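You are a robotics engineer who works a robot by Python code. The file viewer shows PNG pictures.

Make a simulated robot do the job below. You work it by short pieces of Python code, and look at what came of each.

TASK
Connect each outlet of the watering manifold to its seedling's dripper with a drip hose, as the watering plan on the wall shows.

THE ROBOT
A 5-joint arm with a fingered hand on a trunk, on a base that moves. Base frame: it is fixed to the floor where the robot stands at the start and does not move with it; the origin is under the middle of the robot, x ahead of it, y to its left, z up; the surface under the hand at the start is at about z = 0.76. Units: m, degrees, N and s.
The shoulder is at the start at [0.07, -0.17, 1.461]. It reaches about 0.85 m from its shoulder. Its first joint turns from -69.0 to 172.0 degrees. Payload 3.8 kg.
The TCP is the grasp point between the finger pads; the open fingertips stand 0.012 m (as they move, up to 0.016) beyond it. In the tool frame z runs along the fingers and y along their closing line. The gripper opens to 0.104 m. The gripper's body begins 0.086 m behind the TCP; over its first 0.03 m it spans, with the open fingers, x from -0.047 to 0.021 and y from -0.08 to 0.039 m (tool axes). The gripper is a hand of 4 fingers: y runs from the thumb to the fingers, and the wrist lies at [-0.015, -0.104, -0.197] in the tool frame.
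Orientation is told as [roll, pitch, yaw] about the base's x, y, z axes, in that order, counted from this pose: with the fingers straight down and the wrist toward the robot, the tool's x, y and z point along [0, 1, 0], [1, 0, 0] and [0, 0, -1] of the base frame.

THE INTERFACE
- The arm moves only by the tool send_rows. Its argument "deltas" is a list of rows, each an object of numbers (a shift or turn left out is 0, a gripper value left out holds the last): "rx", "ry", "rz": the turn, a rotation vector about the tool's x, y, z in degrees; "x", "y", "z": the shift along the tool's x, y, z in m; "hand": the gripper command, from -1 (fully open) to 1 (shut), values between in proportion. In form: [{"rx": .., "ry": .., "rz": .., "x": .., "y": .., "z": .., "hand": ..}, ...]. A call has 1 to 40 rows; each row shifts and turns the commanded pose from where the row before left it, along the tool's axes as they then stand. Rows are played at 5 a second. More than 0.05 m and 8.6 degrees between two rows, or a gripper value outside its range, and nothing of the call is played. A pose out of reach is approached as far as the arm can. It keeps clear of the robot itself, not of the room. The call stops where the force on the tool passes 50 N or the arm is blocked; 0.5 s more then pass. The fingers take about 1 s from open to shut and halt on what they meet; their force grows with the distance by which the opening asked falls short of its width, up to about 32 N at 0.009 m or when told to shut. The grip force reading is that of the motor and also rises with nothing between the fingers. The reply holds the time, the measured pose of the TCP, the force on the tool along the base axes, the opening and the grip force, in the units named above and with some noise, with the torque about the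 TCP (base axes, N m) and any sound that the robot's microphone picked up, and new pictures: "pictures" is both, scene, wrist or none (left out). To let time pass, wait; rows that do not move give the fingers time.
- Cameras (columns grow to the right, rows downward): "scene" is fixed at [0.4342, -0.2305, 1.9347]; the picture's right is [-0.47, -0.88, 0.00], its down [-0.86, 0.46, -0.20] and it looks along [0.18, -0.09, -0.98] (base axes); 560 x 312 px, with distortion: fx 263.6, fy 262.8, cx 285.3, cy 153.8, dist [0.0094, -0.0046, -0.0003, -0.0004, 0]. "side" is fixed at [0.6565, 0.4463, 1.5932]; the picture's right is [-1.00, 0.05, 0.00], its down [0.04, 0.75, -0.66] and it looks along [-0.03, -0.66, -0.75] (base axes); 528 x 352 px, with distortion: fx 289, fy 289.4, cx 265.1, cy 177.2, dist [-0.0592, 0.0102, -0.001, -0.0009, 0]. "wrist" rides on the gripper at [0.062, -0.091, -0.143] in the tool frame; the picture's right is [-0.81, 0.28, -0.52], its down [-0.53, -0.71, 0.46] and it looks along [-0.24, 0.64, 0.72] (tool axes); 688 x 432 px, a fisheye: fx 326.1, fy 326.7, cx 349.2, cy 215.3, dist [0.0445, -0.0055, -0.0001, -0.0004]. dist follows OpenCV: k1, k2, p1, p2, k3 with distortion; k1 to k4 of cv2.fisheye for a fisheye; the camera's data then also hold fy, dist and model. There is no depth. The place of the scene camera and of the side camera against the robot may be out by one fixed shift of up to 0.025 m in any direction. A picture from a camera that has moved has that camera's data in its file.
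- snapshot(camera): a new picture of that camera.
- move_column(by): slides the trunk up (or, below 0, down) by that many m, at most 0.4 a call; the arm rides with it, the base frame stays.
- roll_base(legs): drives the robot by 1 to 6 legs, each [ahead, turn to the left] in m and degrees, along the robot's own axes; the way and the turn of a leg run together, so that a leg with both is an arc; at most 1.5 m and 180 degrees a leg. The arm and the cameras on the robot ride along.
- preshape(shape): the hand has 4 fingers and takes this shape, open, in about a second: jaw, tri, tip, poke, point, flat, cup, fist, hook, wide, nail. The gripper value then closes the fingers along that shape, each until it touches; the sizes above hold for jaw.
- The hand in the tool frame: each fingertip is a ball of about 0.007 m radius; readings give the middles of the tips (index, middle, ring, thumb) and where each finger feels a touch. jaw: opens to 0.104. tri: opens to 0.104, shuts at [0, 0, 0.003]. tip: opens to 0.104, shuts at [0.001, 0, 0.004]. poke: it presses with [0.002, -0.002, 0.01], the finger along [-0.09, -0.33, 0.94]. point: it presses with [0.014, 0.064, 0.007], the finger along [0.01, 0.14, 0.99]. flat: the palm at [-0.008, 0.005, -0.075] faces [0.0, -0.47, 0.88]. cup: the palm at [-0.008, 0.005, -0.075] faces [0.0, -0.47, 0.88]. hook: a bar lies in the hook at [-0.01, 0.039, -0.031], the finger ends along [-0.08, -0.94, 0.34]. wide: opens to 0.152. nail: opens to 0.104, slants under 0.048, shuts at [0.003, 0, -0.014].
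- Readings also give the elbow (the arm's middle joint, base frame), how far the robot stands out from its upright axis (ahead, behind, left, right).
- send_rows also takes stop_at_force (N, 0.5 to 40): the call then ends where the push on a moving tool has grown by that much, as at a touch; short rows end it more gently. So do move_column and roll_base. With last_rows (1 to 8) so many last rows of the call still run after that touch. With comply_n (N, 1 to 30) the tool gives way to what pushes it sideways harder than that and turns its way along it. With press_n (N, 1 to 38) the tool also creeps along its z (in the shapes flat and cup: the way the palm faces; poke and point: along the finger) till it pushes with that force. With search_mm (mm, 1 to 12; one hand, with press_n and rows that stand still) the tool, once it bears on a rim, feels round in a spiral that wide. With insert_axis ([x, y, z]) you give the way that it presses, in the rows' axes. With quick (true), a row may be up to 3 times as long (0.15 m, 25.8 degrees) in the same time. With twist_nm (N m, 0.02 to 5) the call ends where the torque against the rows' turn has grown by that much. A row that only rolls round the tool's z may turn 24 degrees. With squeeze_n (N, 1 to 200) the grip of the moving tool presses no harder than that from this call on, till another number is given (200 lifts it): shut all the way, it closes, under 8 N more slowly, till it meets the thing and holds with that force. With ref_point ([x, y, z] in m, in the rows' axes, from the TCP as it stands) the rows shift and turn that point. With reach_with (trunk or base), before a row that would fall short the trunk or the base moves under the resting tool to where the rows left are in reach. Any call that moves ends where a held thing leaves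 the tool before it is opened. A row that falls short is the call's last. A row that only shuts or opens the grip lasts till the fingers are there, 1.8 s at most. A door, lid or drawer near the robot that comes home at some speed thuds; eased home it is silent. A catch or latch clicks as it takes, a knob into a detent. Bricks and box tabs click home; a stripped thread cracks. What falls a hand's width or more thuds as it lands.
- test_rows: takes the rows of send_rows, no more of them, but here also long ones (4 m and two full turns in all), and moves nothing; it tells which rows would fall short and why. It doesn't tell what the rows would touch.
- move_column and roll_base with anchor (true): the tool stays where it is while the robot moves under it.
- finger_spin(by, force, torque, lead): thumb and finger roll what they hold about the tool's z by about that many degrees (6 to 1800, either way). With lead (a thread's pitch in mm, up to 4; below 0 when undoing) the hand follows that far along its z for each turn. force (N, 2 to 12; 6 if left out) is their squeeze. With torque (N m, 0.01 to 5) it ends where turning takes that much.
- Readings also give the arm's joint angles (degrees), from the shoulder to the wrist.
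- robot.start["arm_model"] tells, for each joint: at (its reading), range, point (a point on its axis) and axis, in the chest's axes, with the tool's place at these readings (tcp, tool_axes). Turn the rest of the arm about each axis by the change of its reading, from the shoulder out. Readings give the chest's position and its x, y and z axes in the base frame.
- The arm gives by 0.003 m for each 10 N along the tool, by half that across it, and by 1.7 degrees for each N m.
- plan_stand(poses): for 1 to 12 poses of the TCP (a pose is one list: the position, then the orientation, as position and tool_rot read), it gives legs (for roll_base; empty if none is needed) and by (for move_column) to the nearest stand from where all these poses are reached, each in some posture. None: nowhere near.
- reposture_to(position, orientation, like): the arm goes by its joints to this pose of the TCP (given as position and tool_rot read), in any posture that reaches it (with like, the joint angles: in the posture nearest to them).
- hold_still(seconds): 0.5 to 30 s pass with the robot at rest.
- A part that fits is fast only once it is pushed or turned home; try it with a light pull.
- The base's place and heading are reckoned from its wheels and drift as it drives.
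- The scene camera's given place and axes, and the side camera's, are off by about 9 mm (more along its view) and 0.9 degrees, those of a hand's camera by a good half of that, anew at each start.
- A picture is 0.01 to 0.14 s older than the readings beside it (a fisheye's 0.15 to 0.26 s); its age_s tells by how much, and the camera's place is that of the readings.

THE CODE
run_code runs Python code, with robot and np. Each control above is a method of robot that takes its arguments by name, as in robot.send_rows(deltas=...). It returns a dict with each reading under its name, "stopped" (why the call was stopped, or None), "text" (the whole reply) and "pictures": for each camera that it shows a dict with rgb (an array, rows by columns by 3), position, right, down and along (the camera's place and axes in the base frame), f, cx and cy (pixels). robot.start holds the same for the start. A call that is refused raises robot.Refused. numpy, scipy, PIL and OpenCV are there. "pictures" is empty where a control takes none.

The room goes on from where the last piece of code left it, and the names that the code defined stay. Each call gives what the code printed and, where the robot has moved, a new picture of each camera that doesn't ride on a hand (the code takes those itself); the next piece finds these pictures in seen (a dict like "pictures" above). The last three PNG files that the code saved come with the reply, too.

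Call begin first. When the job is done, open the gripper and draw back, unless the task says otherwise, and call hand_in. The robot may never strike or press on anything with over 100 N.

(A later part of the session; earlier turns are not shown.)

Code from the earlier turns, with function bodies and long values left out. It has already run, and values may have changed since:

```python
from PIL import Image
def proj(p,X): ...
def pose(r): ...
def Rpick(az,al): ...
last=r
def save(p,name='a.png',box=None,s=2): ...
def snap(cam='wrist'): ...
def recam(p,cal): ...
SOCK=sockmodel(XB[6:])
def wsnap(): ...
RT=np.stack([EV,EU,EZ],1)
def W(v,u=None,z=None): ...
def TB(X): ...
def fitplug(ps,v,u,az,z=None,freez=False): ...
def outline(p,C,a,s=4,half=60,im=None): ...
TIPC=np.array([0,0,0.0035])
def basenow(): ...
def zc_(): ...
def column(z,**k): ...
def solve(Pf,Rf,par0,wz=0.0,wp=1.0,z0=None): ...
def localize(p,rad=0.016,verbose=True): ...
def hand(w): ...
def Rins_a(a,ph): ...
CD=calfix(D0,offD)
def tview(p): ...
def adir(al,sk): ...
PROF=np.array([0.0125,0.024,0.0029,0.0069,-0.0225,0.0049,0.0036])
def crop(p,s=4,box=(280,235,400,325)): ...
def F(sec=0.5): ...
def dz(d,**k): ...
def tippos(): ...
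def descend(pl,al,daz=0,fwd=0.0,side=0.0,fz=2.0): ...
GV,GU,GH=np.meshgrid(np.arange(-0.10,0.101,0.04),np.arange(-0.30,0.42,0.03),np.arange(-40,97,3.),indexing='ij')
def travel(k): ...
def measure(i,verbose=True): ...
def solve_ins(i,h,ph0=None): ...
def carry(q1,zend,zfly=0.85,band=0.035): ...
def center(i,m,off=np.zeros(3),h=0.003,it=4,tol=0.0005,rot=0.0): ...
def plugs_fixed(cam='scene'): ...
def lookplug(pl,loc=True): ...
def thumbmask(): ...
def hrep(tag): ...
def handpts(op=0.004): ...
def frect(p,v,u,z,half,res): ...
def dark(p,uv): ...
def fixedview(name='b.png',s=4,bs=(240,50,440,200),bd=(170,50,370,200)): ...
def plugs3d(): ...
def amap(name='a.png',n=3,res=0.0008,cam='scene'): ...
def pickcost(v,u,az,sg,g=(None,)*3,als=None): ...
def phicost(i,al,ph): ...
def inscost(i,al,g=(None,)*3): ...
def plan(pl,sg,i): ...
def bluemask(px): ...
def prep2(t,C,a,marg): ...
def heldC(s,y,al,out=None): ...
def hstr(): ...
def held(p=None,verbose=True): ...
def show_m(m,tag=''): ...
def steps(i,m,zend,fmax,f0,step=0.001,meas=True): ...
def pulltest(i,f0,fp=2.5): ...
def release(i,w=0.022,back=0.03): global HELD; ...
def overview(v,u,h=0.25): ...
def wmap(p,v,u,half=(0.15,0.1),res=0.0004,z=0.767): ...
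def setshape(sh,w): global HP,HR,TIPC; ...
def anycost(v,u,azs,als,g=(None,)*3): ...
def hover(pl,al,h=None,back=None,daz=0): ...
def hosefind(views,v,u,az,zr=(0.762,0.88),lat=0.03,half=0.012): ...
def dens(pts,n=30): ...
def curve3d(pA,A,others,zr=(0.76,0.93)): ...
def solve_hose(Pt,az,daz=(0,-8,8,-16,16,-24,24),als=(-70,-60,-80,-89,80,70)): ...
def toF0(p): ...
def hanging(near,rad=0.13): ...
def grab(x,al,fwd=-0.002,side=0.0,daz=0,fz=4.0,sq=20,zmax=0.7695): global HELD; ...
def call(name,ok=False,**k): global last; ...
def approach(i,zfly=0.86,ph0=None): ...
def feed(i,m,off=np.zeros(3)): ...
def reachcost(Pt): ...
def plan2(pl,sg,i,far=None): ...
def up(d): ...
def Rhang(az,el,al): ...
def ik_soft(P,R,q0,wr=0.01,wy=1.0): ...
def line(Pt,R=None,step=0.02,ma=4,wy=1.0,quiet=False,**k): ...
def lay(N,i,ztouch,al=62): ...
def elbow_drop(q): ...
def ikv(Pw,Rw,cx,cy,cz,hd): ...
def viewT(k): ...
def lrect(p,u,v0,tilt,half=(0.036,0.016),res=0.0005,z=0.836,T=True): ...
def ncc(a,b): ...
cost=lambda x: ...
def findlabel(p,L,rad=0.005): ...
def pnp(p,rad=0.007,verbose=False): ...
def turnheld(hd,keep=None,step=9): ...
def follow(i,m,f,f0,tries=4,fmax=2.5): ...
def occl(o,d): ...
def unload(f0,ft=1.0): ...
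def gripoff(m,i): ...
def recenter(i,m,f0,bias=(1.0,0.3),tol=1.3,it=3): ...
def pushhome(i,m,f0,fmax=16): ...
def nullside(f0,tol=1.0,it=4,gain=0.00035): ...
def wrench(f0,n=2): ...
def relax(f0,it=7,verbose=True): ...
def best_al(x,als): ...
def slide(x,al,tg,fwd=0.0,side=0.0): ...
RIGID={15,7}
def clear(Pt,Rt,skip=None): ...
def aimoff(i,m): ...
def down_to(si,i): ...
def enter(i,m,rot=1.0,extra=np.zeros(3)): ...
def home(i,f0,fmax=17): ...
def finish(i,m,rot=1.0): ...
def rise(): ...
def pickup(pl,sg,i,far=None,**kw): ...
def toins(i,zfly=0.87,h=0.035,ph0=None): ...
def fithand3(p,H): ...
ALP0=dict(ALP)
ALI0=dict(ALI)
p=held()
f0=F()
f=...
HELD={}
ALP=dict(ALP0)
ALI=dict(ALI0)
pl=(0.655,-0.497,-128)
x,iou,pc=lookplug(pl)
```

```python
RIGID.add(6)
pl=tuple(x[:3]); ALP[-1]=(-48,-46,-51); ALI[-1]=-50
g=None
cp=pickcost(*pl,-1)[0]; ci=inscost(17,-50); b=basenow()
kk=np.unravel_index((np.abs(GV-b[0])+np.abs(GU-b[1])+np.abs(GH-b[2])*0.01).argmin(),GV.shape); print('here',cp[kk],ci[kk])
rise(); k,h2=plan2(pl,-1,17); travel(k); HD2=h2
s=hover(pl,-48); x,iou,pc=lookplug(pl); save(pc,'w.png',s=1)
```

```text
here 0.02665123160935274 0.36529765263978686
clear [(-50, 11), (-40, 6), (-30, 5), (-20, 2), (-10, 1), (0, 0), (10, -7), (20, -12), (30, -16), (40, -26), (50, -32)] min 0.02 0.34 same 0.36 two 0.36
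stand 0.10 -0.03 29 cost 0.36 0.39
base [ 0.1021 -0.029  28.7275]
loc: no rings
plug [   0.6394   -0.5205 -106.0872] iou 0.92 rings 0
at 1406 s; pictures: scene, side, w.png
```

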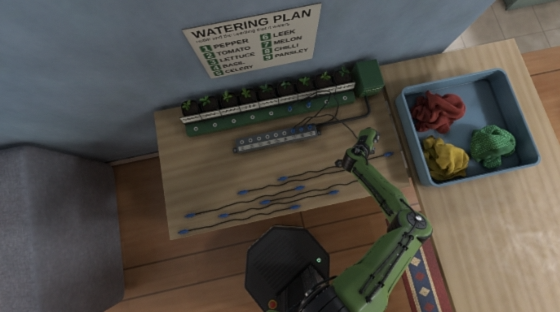

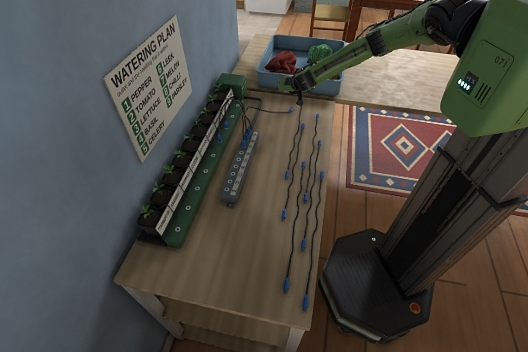

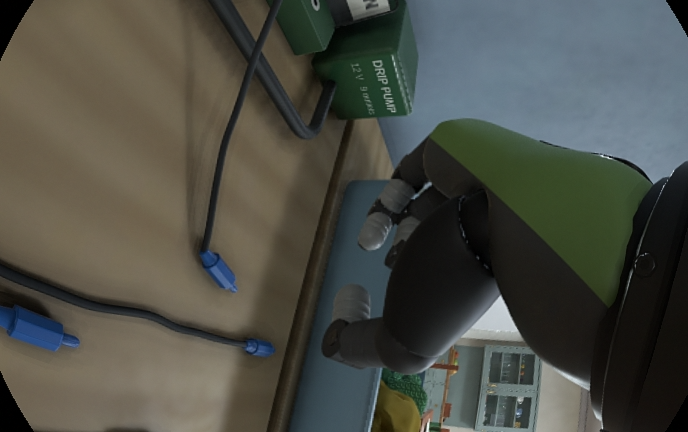

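```python
s,f0=descend(x,-48,fwd=0.0,fz=4.0); p=wsnap(); save(p,'w.png',s=1); x2,e=fitplug([p],*x[:3]); print(x2,e,tippos())
```

```text
al -47.0 err (array([ 0.8,  0.6, -2. ]), array([-0.5,  0.1, -0.4])) tip z 0.7670 F [-0.9 -0.8  7.6] touch [[0.0053, 0.0146, -0.0058], None, None, [0.0063, -0.0149, -0.008]]
[   0.6387   -0.5192 -105.9841    0.767     0.    ] 0.19397973227222445 [ 0.6402 -0.5199  0.767 ]
at 1422 s; pictures: scene, side, w.png
```

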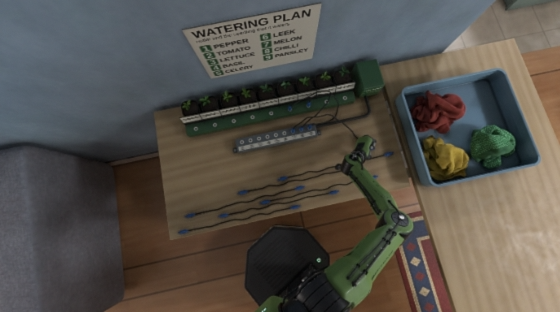

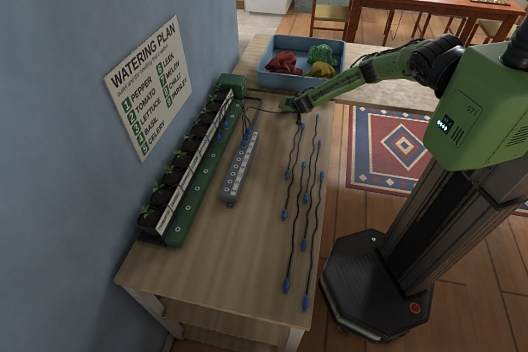

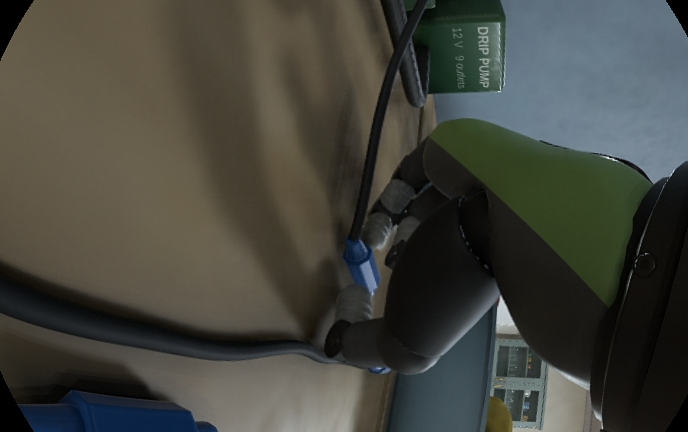

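```python
def closeup(al,fwd=0.0,sq=20):
    global HELD
    call('send_rows',deltas=[{'hand':1.0},{},{}],squeeze_n=10); dz(0.012); call('send_rows',deltas=[{'hand':1.0},{},{}],squeeze_n=sq)
    HELD=dict(s=-fwd,y=-0.0015,al=al); t=last.get('touch') or [None]*4; print('tips',last['fingertips'][0],last['fingertips'][3],'touch',t)
    p=wsnap(); out=[crop(p,3,(300,215,430,335))]; save(np.hstack(out),s=1); held(p)
    out.append(outline(tview(p),HELD['C'],adir(HELD['al'],0),3,60)); save(np.hstack(out),s=1)
closeup(-47)
```

```text
tips [0.0031, 0.0113, -0.0123] [0.0019, -0.0126, -0.0149] touch [[0.0006, 0.0059, -0.0101], None, None, [0.0015, -0.0065, -0.0115]]
held s 3.5 y -1.1 out 1.1 al -45.8 iou 0.90
at 1425 s; pictures: scene, side, a.png
```

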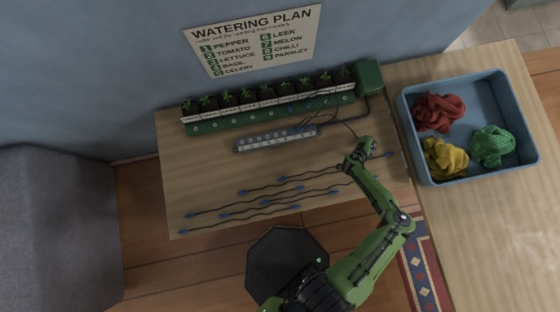

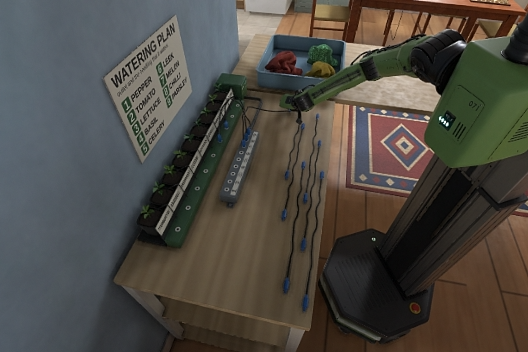

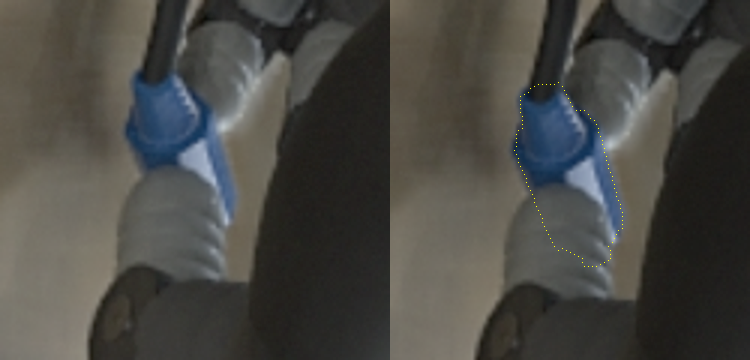

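```python
si=toins(17,zfly=0.92)
```

```text
ins {'c': np.float64(0.64), 'q': array([ 20.414,  53.96 ,  53.343, -54.226, 125.492]), 'z': np.float64(1.184), 'ph': np.float64(-48.0), 'hard': np.float64(0.008), 'soft': np.float64(0.055)}
held s 3.9 y -1.5 out 1.9 al -46.2 iou 0.91
at 1442 s; pictures: scene, side, w.png
```

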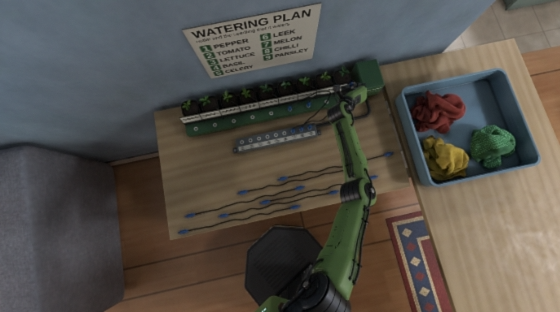

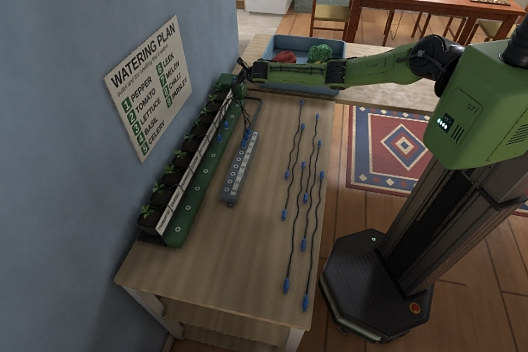

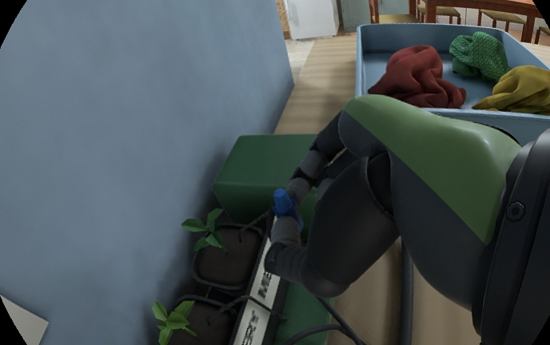

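```python
column(si['z']+0.02,stop_at_force=4); F(); p=held(); save(p,'w.png',s=1.3); pc,ids=pnp(p); print(ids, proj(p,SOCK[17]), proj(p,SOCK[16]), last['contact_force'])
```

```text
held s 2.6 y -1.5 out 1.5 al -46.0 iou 0.89
['L17'] [382.7481 325.839 ] [353.1252 449.5386] [-0.8, -0.1, 0.3]
at 1446 s; pictures: scene, side, w.png
```

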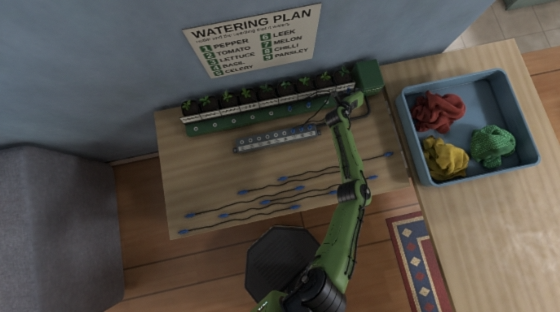

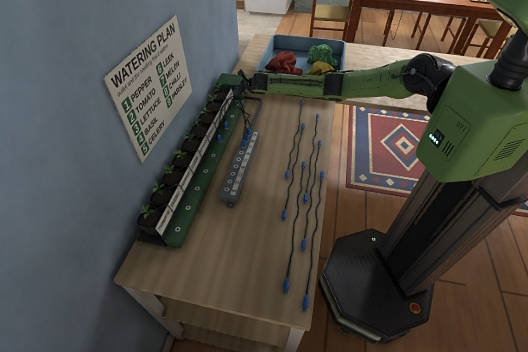

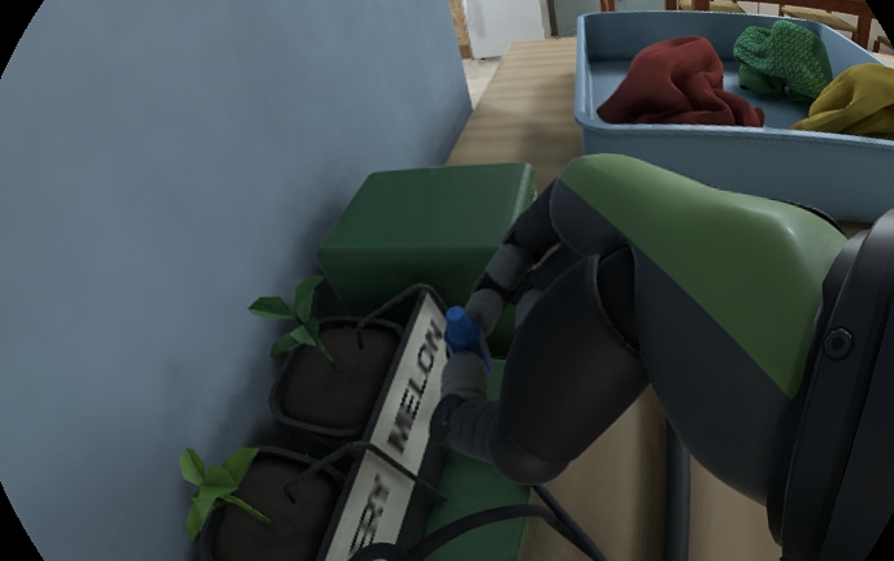

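```python
ps=[wsnap() for _ in range(3)]; rgb=np.mean([q['rgb'] for q in ps],0); im=(255*(rgb/255.)**0.55).astype(np.uint8)
Image.fromarray(im).crop((280,180,480,432)).resize((800,1008),Image.BICUBIC).save('a.png')
fixedview('b.png',s=6,bs=(285,70,395,150),bd=(195,60,305,140))
```

```text
at 1446 s; pictures: a.png, b.png
```

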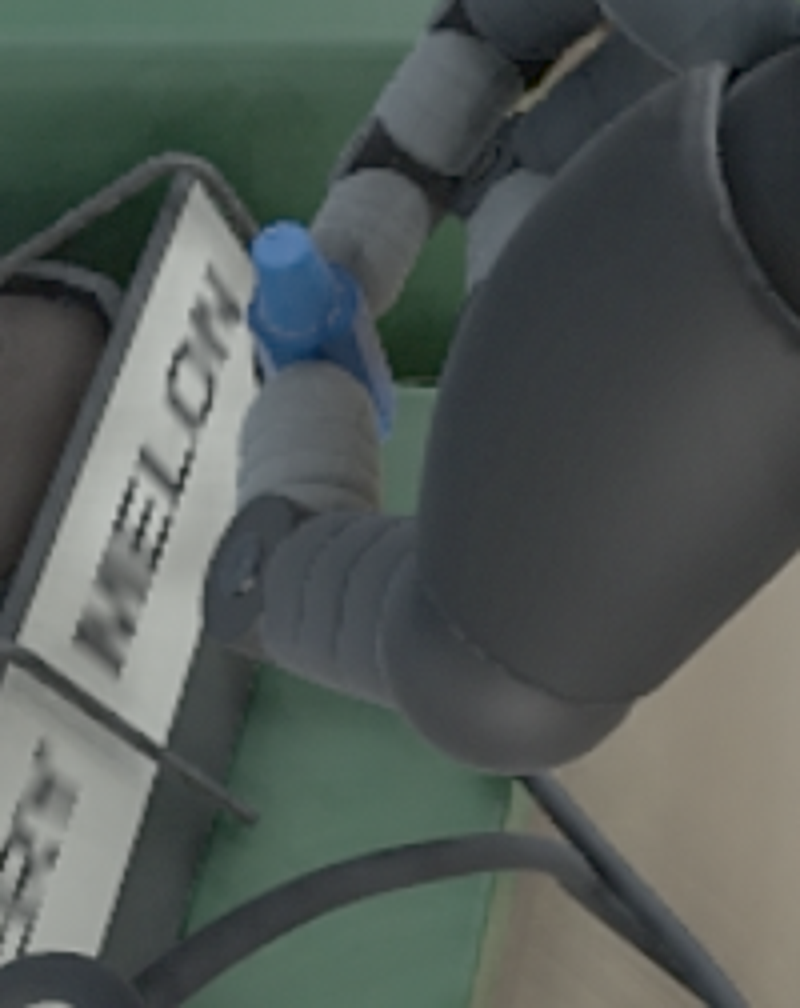

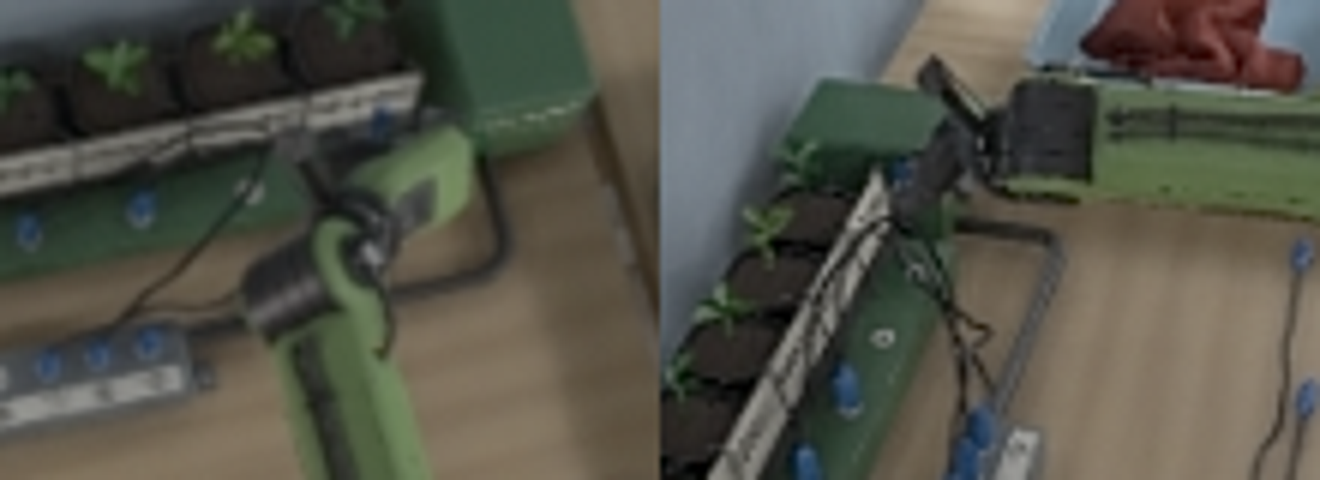

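```python
t0=tippos().copy(); R0h=pose(last)[1]
line(t0+[-0.05,0.015,0.0],step=0.008,ma=2,wy=0.3,stop_at_force=5); F(); p=held(); save(p,'w.png',s=1.3); localize(p); pc,ids=pnp(p,verbose=True)
```

```text
at [ 0.834 -0.448  0.877] q [  7.  57.  71. -70. 140.] ang err 7
held s 2.9 y -1.5 out 1.8 al -45.0 iou 0.92
loc [16, 17] shift [-0.73  1.63 -0.04] res mm 0.8
pnp [17, 'L17', 'L17'] [ 0.06 -0.31  0.67  0.01 -0.05 -0.21] res 0.46
at 1450 s; pictures: scene, side, w.png
```

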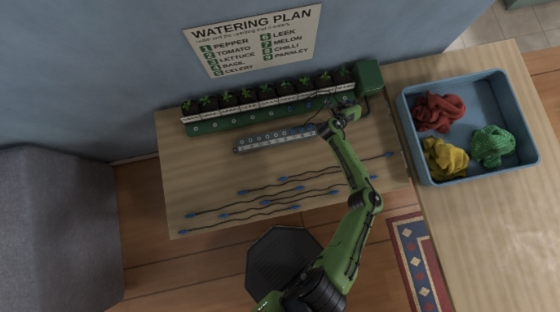

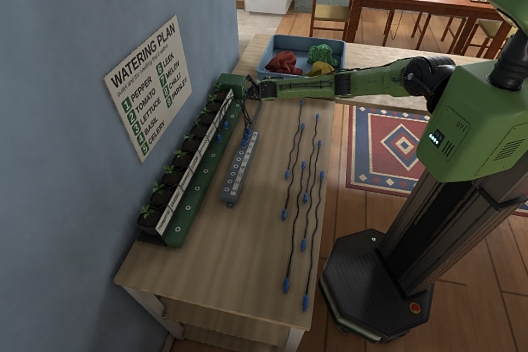

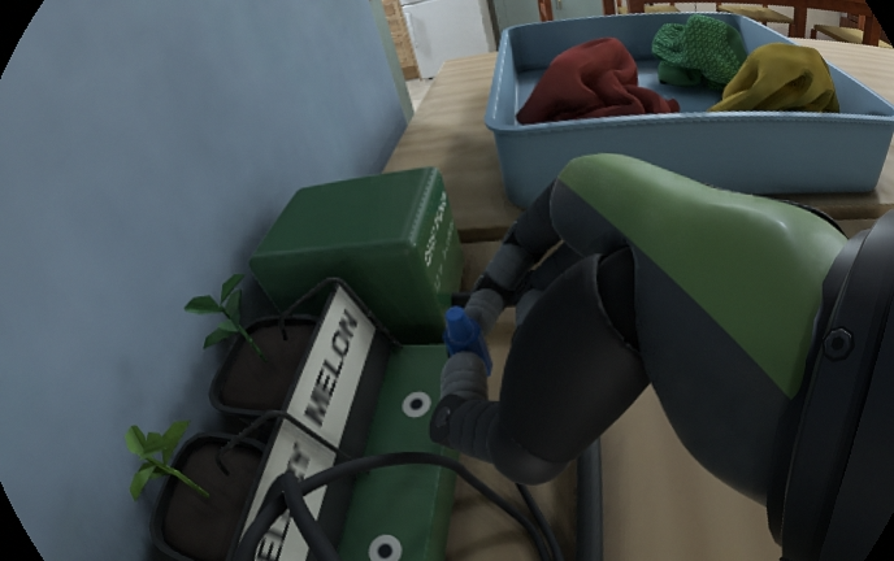

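```python
def fixedview2(name='b.png',s=8,bs=(285,80,375,150),bd=(205,70,295,150),n=6,g=0.6):
    o=[]
    for cam,b in (('scene',bs),('side',bd)):
        rgb=np.mean([snap(cam)['rgb'] for _ in range(n)],0); im=(255*(rgb[b[1]:b[3],b[0]:b[2]]/255.)**g).astype(np.uint8)
        o.append(np.array(Image.fromarray(im).resize((im.shape[1]*s,im.shape[0]*s),Image.LANCZOS)))
    H=max(i.shape[0] for i in o); Image.fromarray(np.hstack([np.pad(i,((0,H-i.shape[0]),(0,0),(0,0))) for i in o])).save(name)
fixedview2()
P,R=pose(last); Cw=P+R@HELD['C']; aw=R@adir(HELD['al'],0); sd=recam(snap('side'),CD)
print((proj(sd,Cw-0.0225*aw)-[205,70])*8+[720,0],(proj(sd,Cw+0.024*aw)-[205,70])*8+[720,0], TB(Cw), aw@RT)
```

```text
[1031.3611  163.0975] [1035.2369  235.55  ] [ 0.8382 -0.448   0.8741] [ 0.0155 -0.0181 -0.9997]
at 1451 s; pictures: b.png
```

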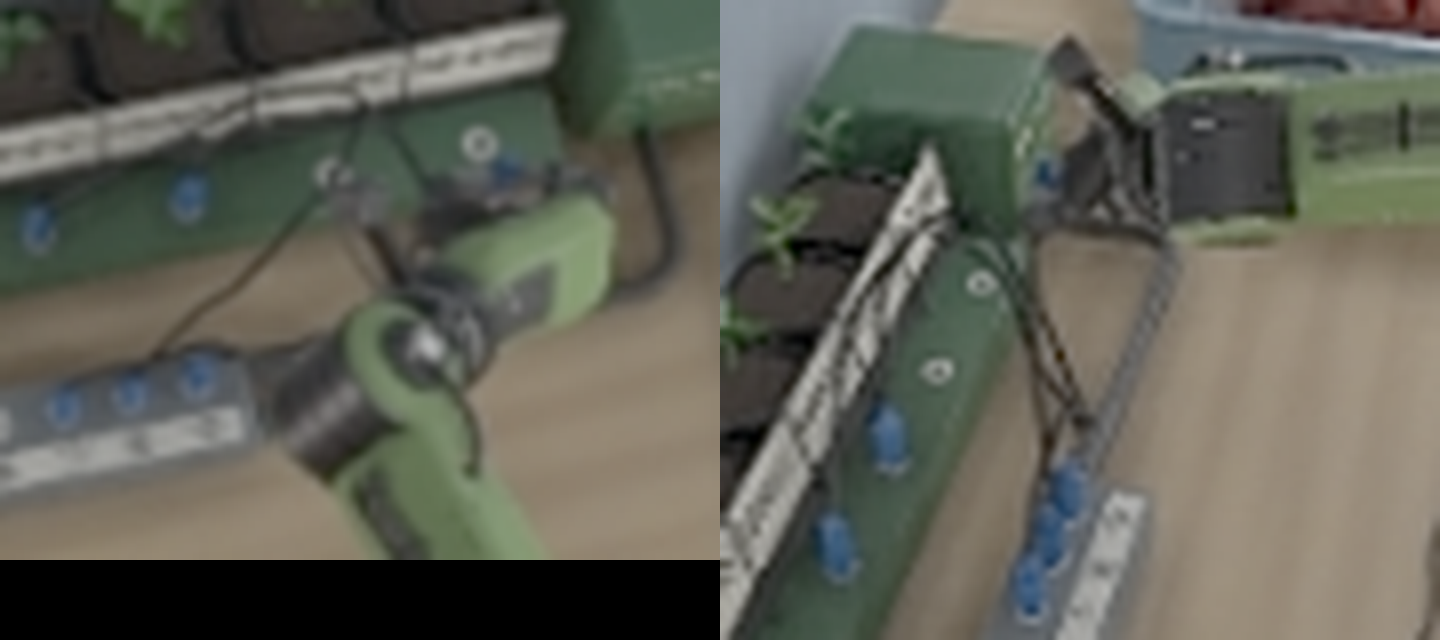

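```python
dz(-0.045,stop_at_force=3); F(); p=held(); save(p,'w.png',s=1.3); fixedview2(); print(tippos(),last['mean force'])
```

```text
held s 2.6 y -1.5 out 1.8 al -45.4 iou 0.91
[ 0.8356 -0.4484  0.8326] [0.44, 0.01, 0.07]
at 1455 s; pictures: scene, side, w.png, b.png
```

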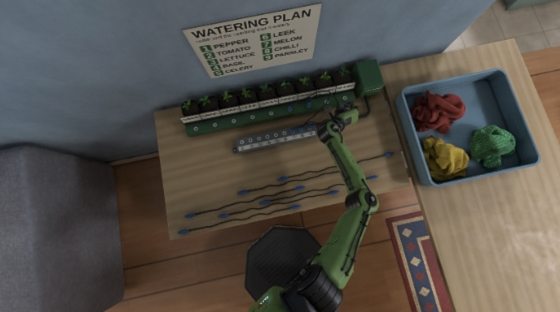

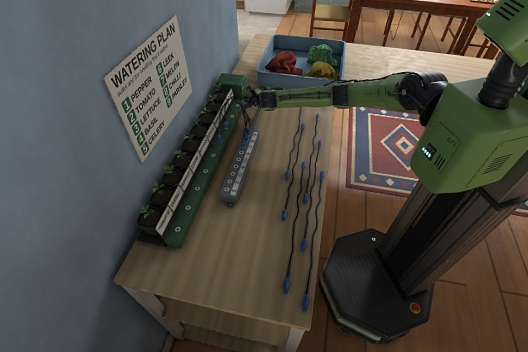

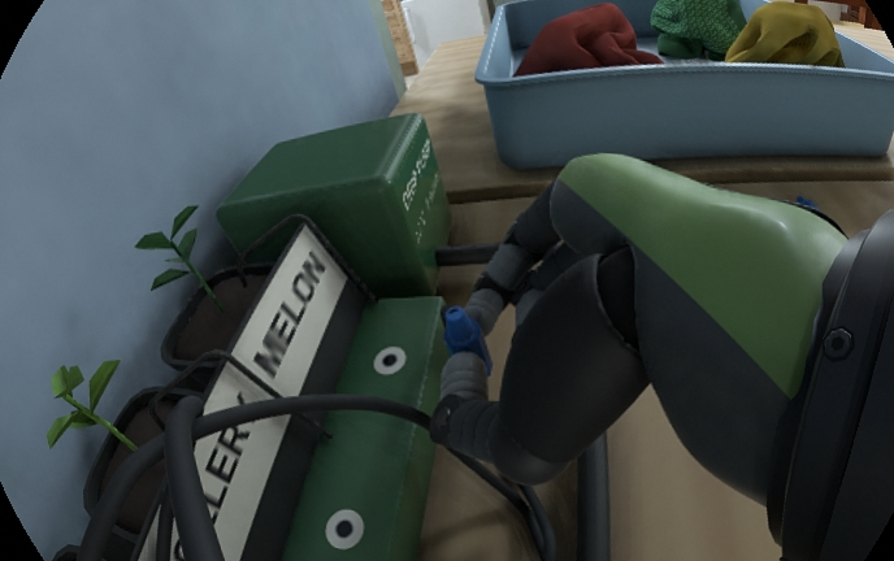

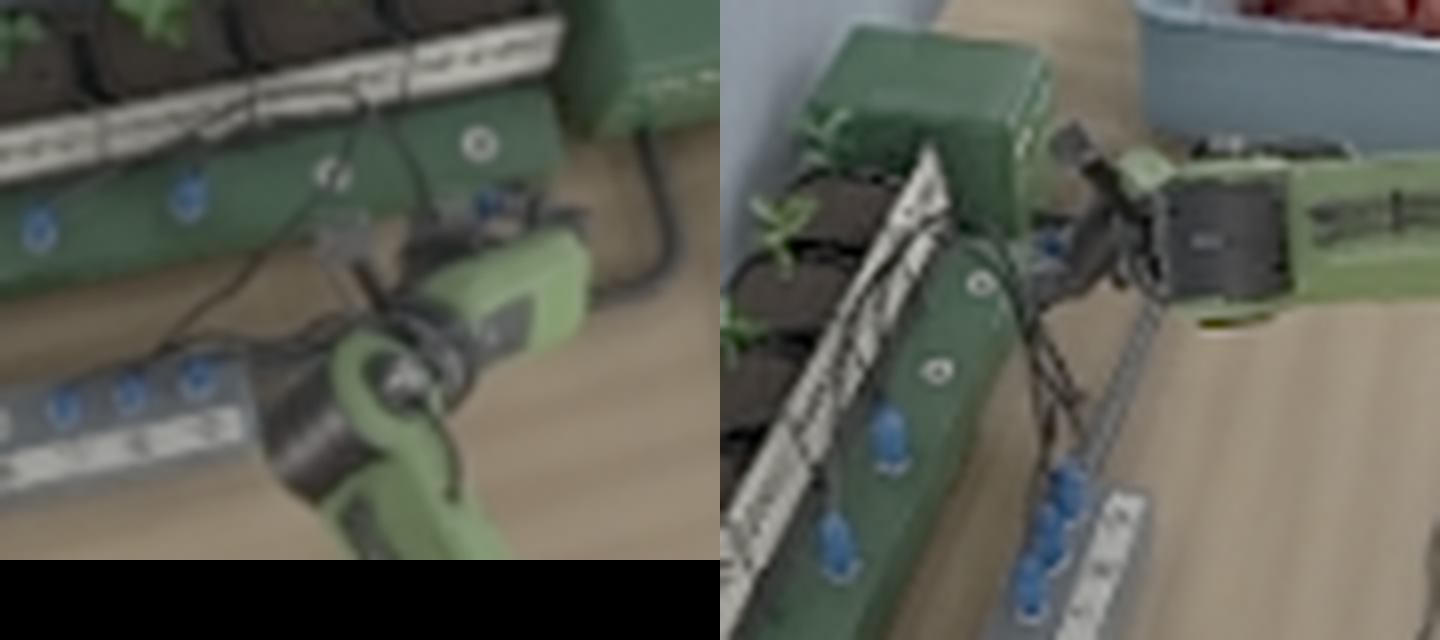

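```python
dz(0.045); s=solve(lambda R:W(0.70,-0.52,0.88)-R@TIPC,lambda a:Rhang(-80,a,-45),45,wp=0.2); print({k_:np.round(s[k_],3) for k_ in ('c','q','z','par')},zc_())
carry(s['q'],s['z'],zfly=0.85); F(); p=held(); save(p,'w.png',s=1.3); fixedview2(bs=(285,85,395,175),bd=(220,60,320,150),s=7); print(tippos())
```

```text
{'c': np.float64(845.646), 'q': array([-43.182,  78.148,  64.985,  -2.804,  78.429]), 'z': np.float64(1.32), 'par': np.float64(27.0)} 1.203
held s 3.4 y -1.5 out 0.8 al -49.0 iou 0.93
[ 0.7231 -0.5128  0.8917]
at 1467 s; pictures: scene, side, w.png, b.png
```

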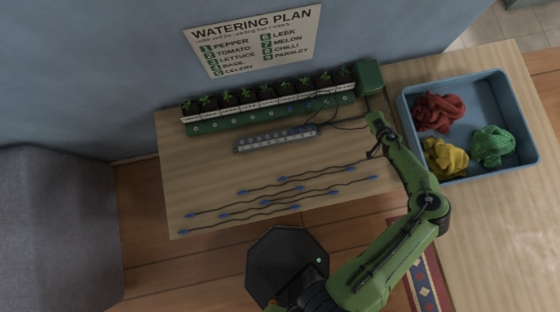

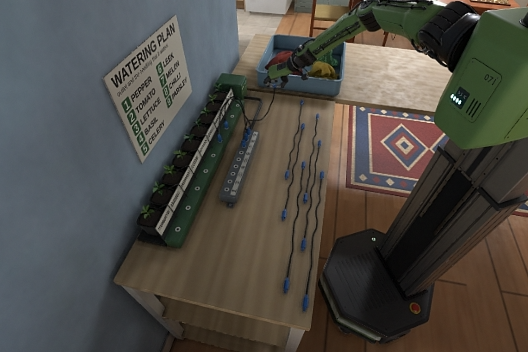

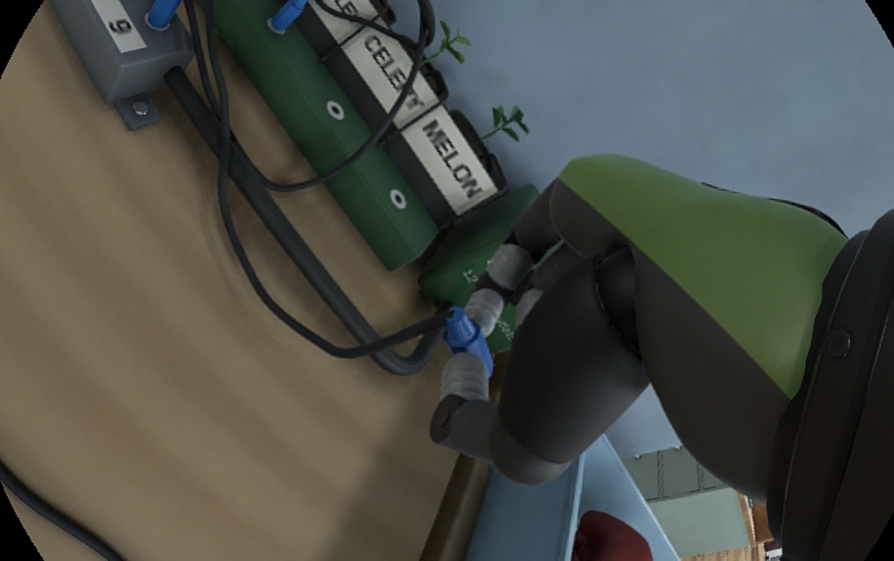

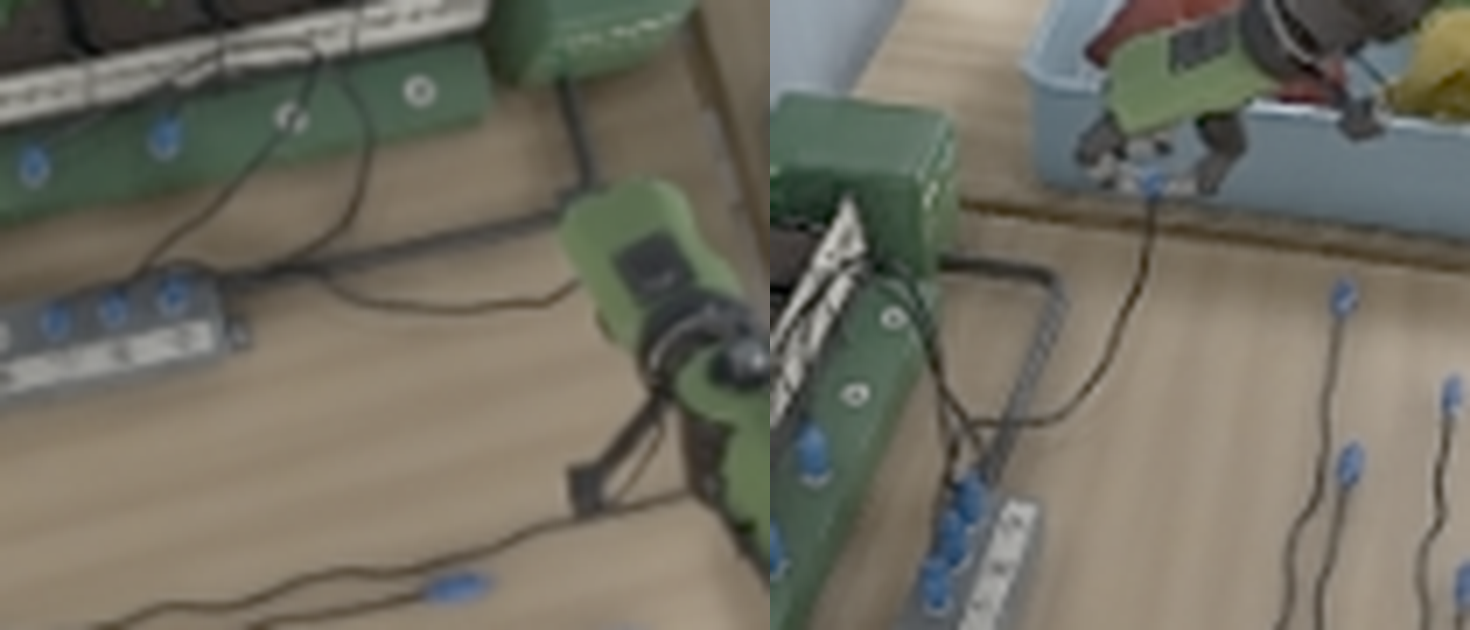

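```python
a=adir(-46,0); HELD.update(al=-46)
s=solve(lambda R:W(0.76,-0.465,0.85)-R@TIPC,lambda ph:Rins_a(a,ph),-45,wp=0.1); print({k_:np.round(s[k_],3) for k_ in ('c','q','z','par')},zc_())
assert s['c']<3
carry(s['q'],s['z'],zfly=0.85); F(); p=held(); save(p,'w.png',s=1.3); fixedview2(bs=(285,85,395,175),bd=(220,60,320,150),s=7); print(tippos())
```

```text
{'c': np.float64(2.39), 'q': array([-19.992,  61.097,  78.957, -54.044, 158.042]), 'z': np.float64(1.26), 'par': np.float64(-44.0)} 1.3196
held s 2.4 y -1.3 out 2.0 al -44.4 iou 0.89
[ 0.762  -0.4584  0.8492]
at 1477 s; pictures: scene, side, w.png, b.png
```

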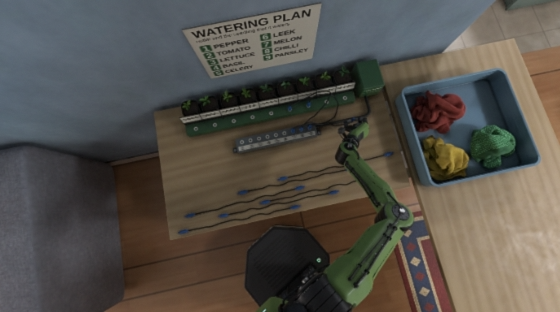

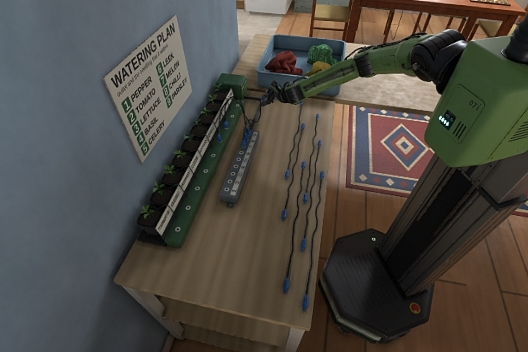

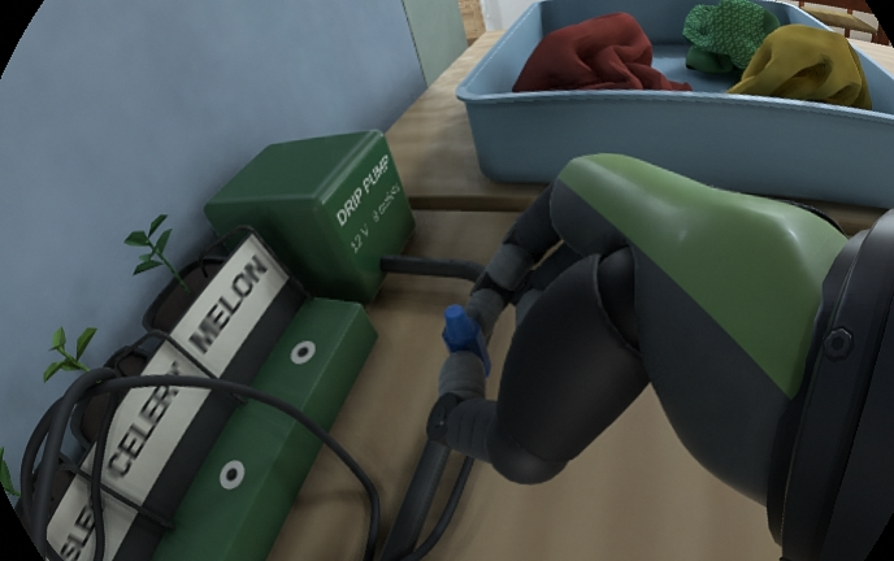

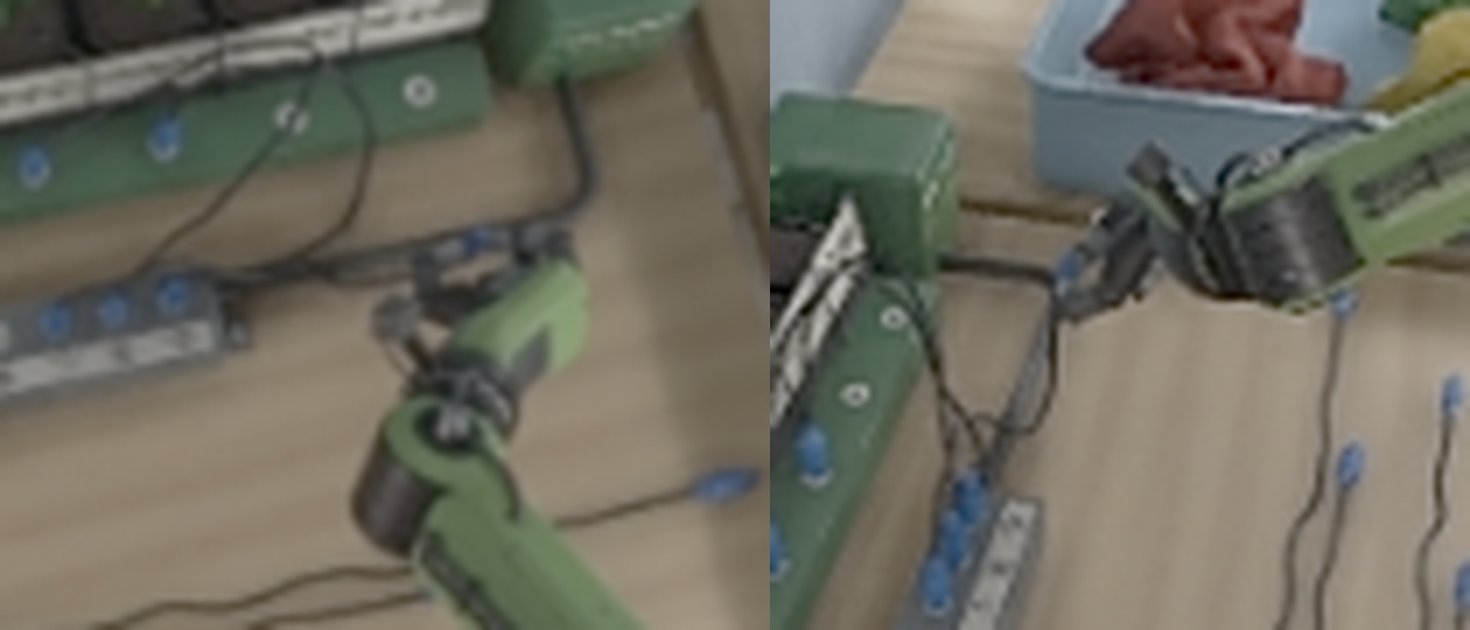

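```python
P,R=pose(last); 
for d in (0.03,0.045,0.055): print(d,clear(TB(P)-[0.0,0,d],RT.T@R))
dz(-0.05,stop_at_force=3); F(); p=held(); save(p,'w.png',s=1.3); fixedview2(bs=(285,85,395,175),bd=(220,60,320,150),s=7); print(tippos(),last['mean force'])
```

```text
0.03 (np.float64(0.03300879176028897), np.float64(0.05500000000000001))
0.045 (np.float64(0.019771069979733217), np.float64(0.05500000000000001))
0.055 (np.float64(0.012425448112055936), np.float64(0.05500000000000001))
held s 2.6 y -1.3 out 2.6 al -42.5 iou 0.90
[ 0.7632 -0.4576  0.7994] [-0.3, -0.3, 0.05]
at 1485 s; pictures: scene, side, w.png, b.png
```

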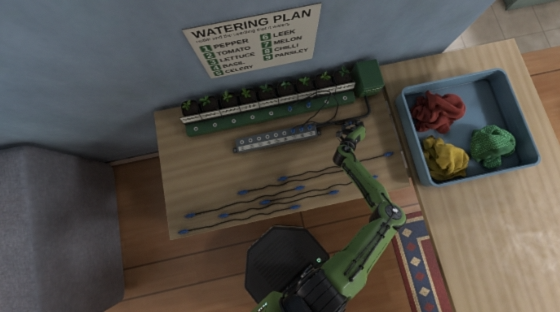

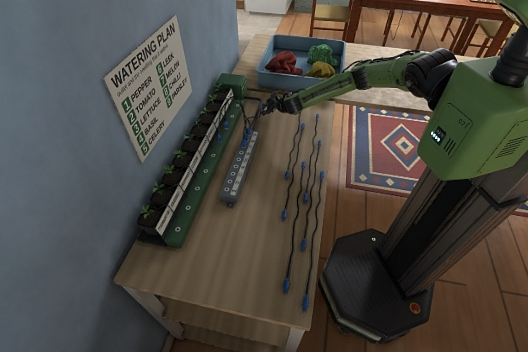

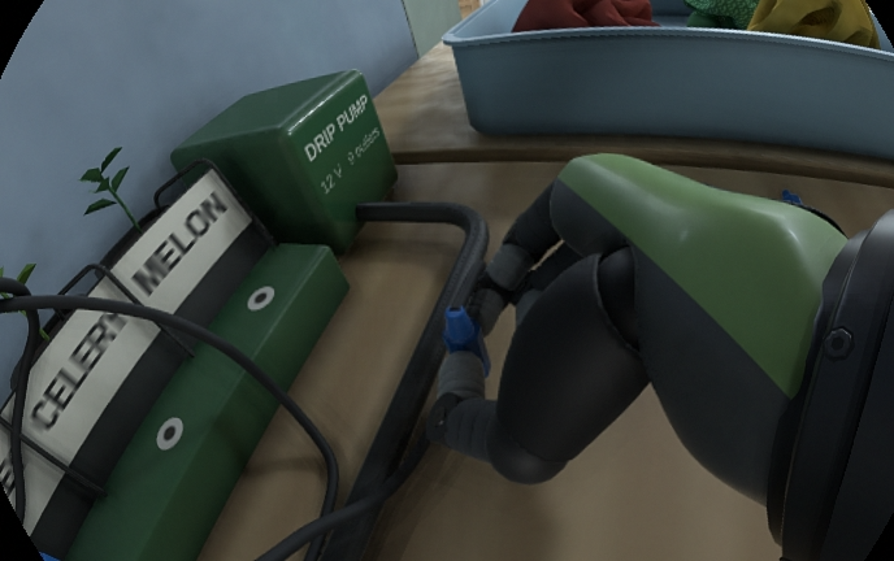

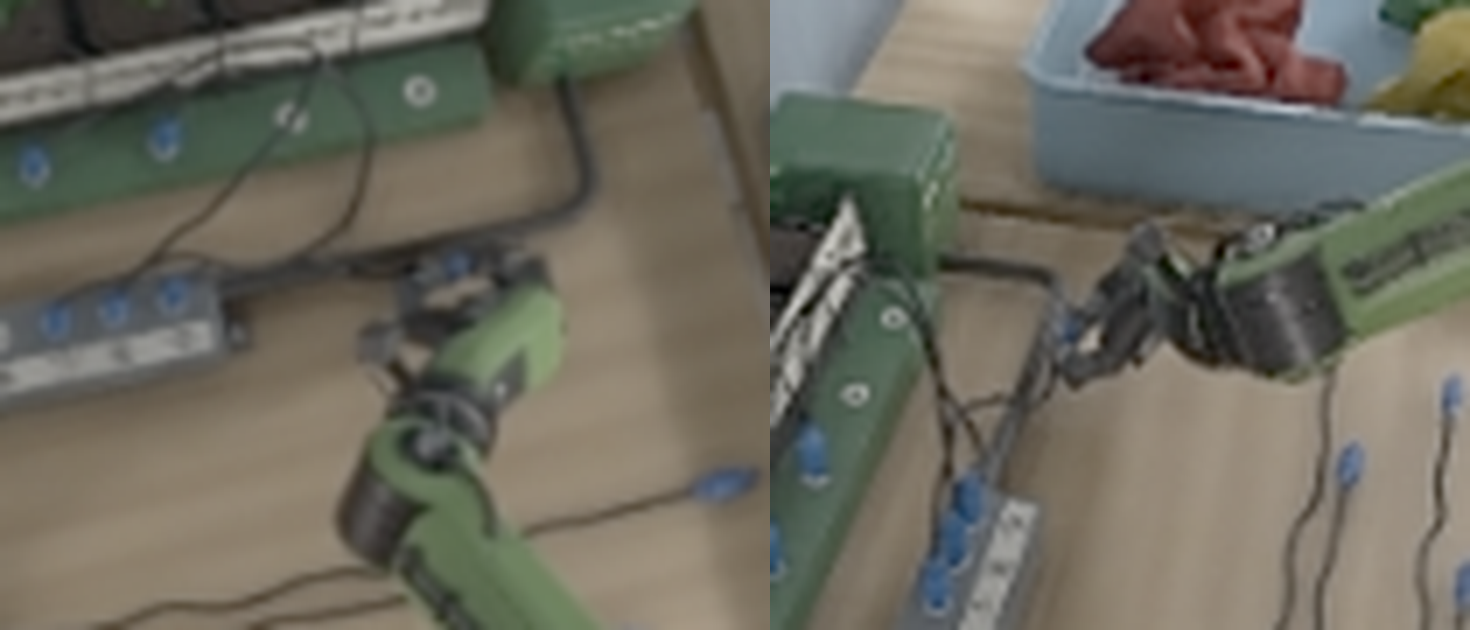

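```python
dz(0.045); p=held(); localize(p); si=solve_ins(17,0.03,ph0=-42)
carry(si['q'],si['z'],zfly=0.822,band=0.02); F(); p=wsnap(); m=measure(17); print(m['ids']); save(m['p'],'w.png',s=1.3); fixedview2(bs=(285,75,395,165),bd=(205,60,305,150),s=7)
```

```text
held s 1.7 y -1.3 out 2.0 al -43.4 iou 0.89
loc [16, 17] shift [ 0.17 -0.47 -0.03] res mm 0.3
ins {'c': np.float64(0.46), 'q': array([ 21.457,  52.117,  47.816, -48.963, 121.716]), 'z': np.float64(1.208), 'ph': np.float64(-46.5), 'hard': np.float64(0.007), 'soft': np.float64(0.055)}
 tip-socket [ 1.   5.5 28.8] tilt [-1.1 -0.1] | s 1.8 y -1.3 out 2.0 al -44.3 iou 0.91 rings 1
['L17']
at 1494 s; pictures: scene, side, w.png, b.png
```

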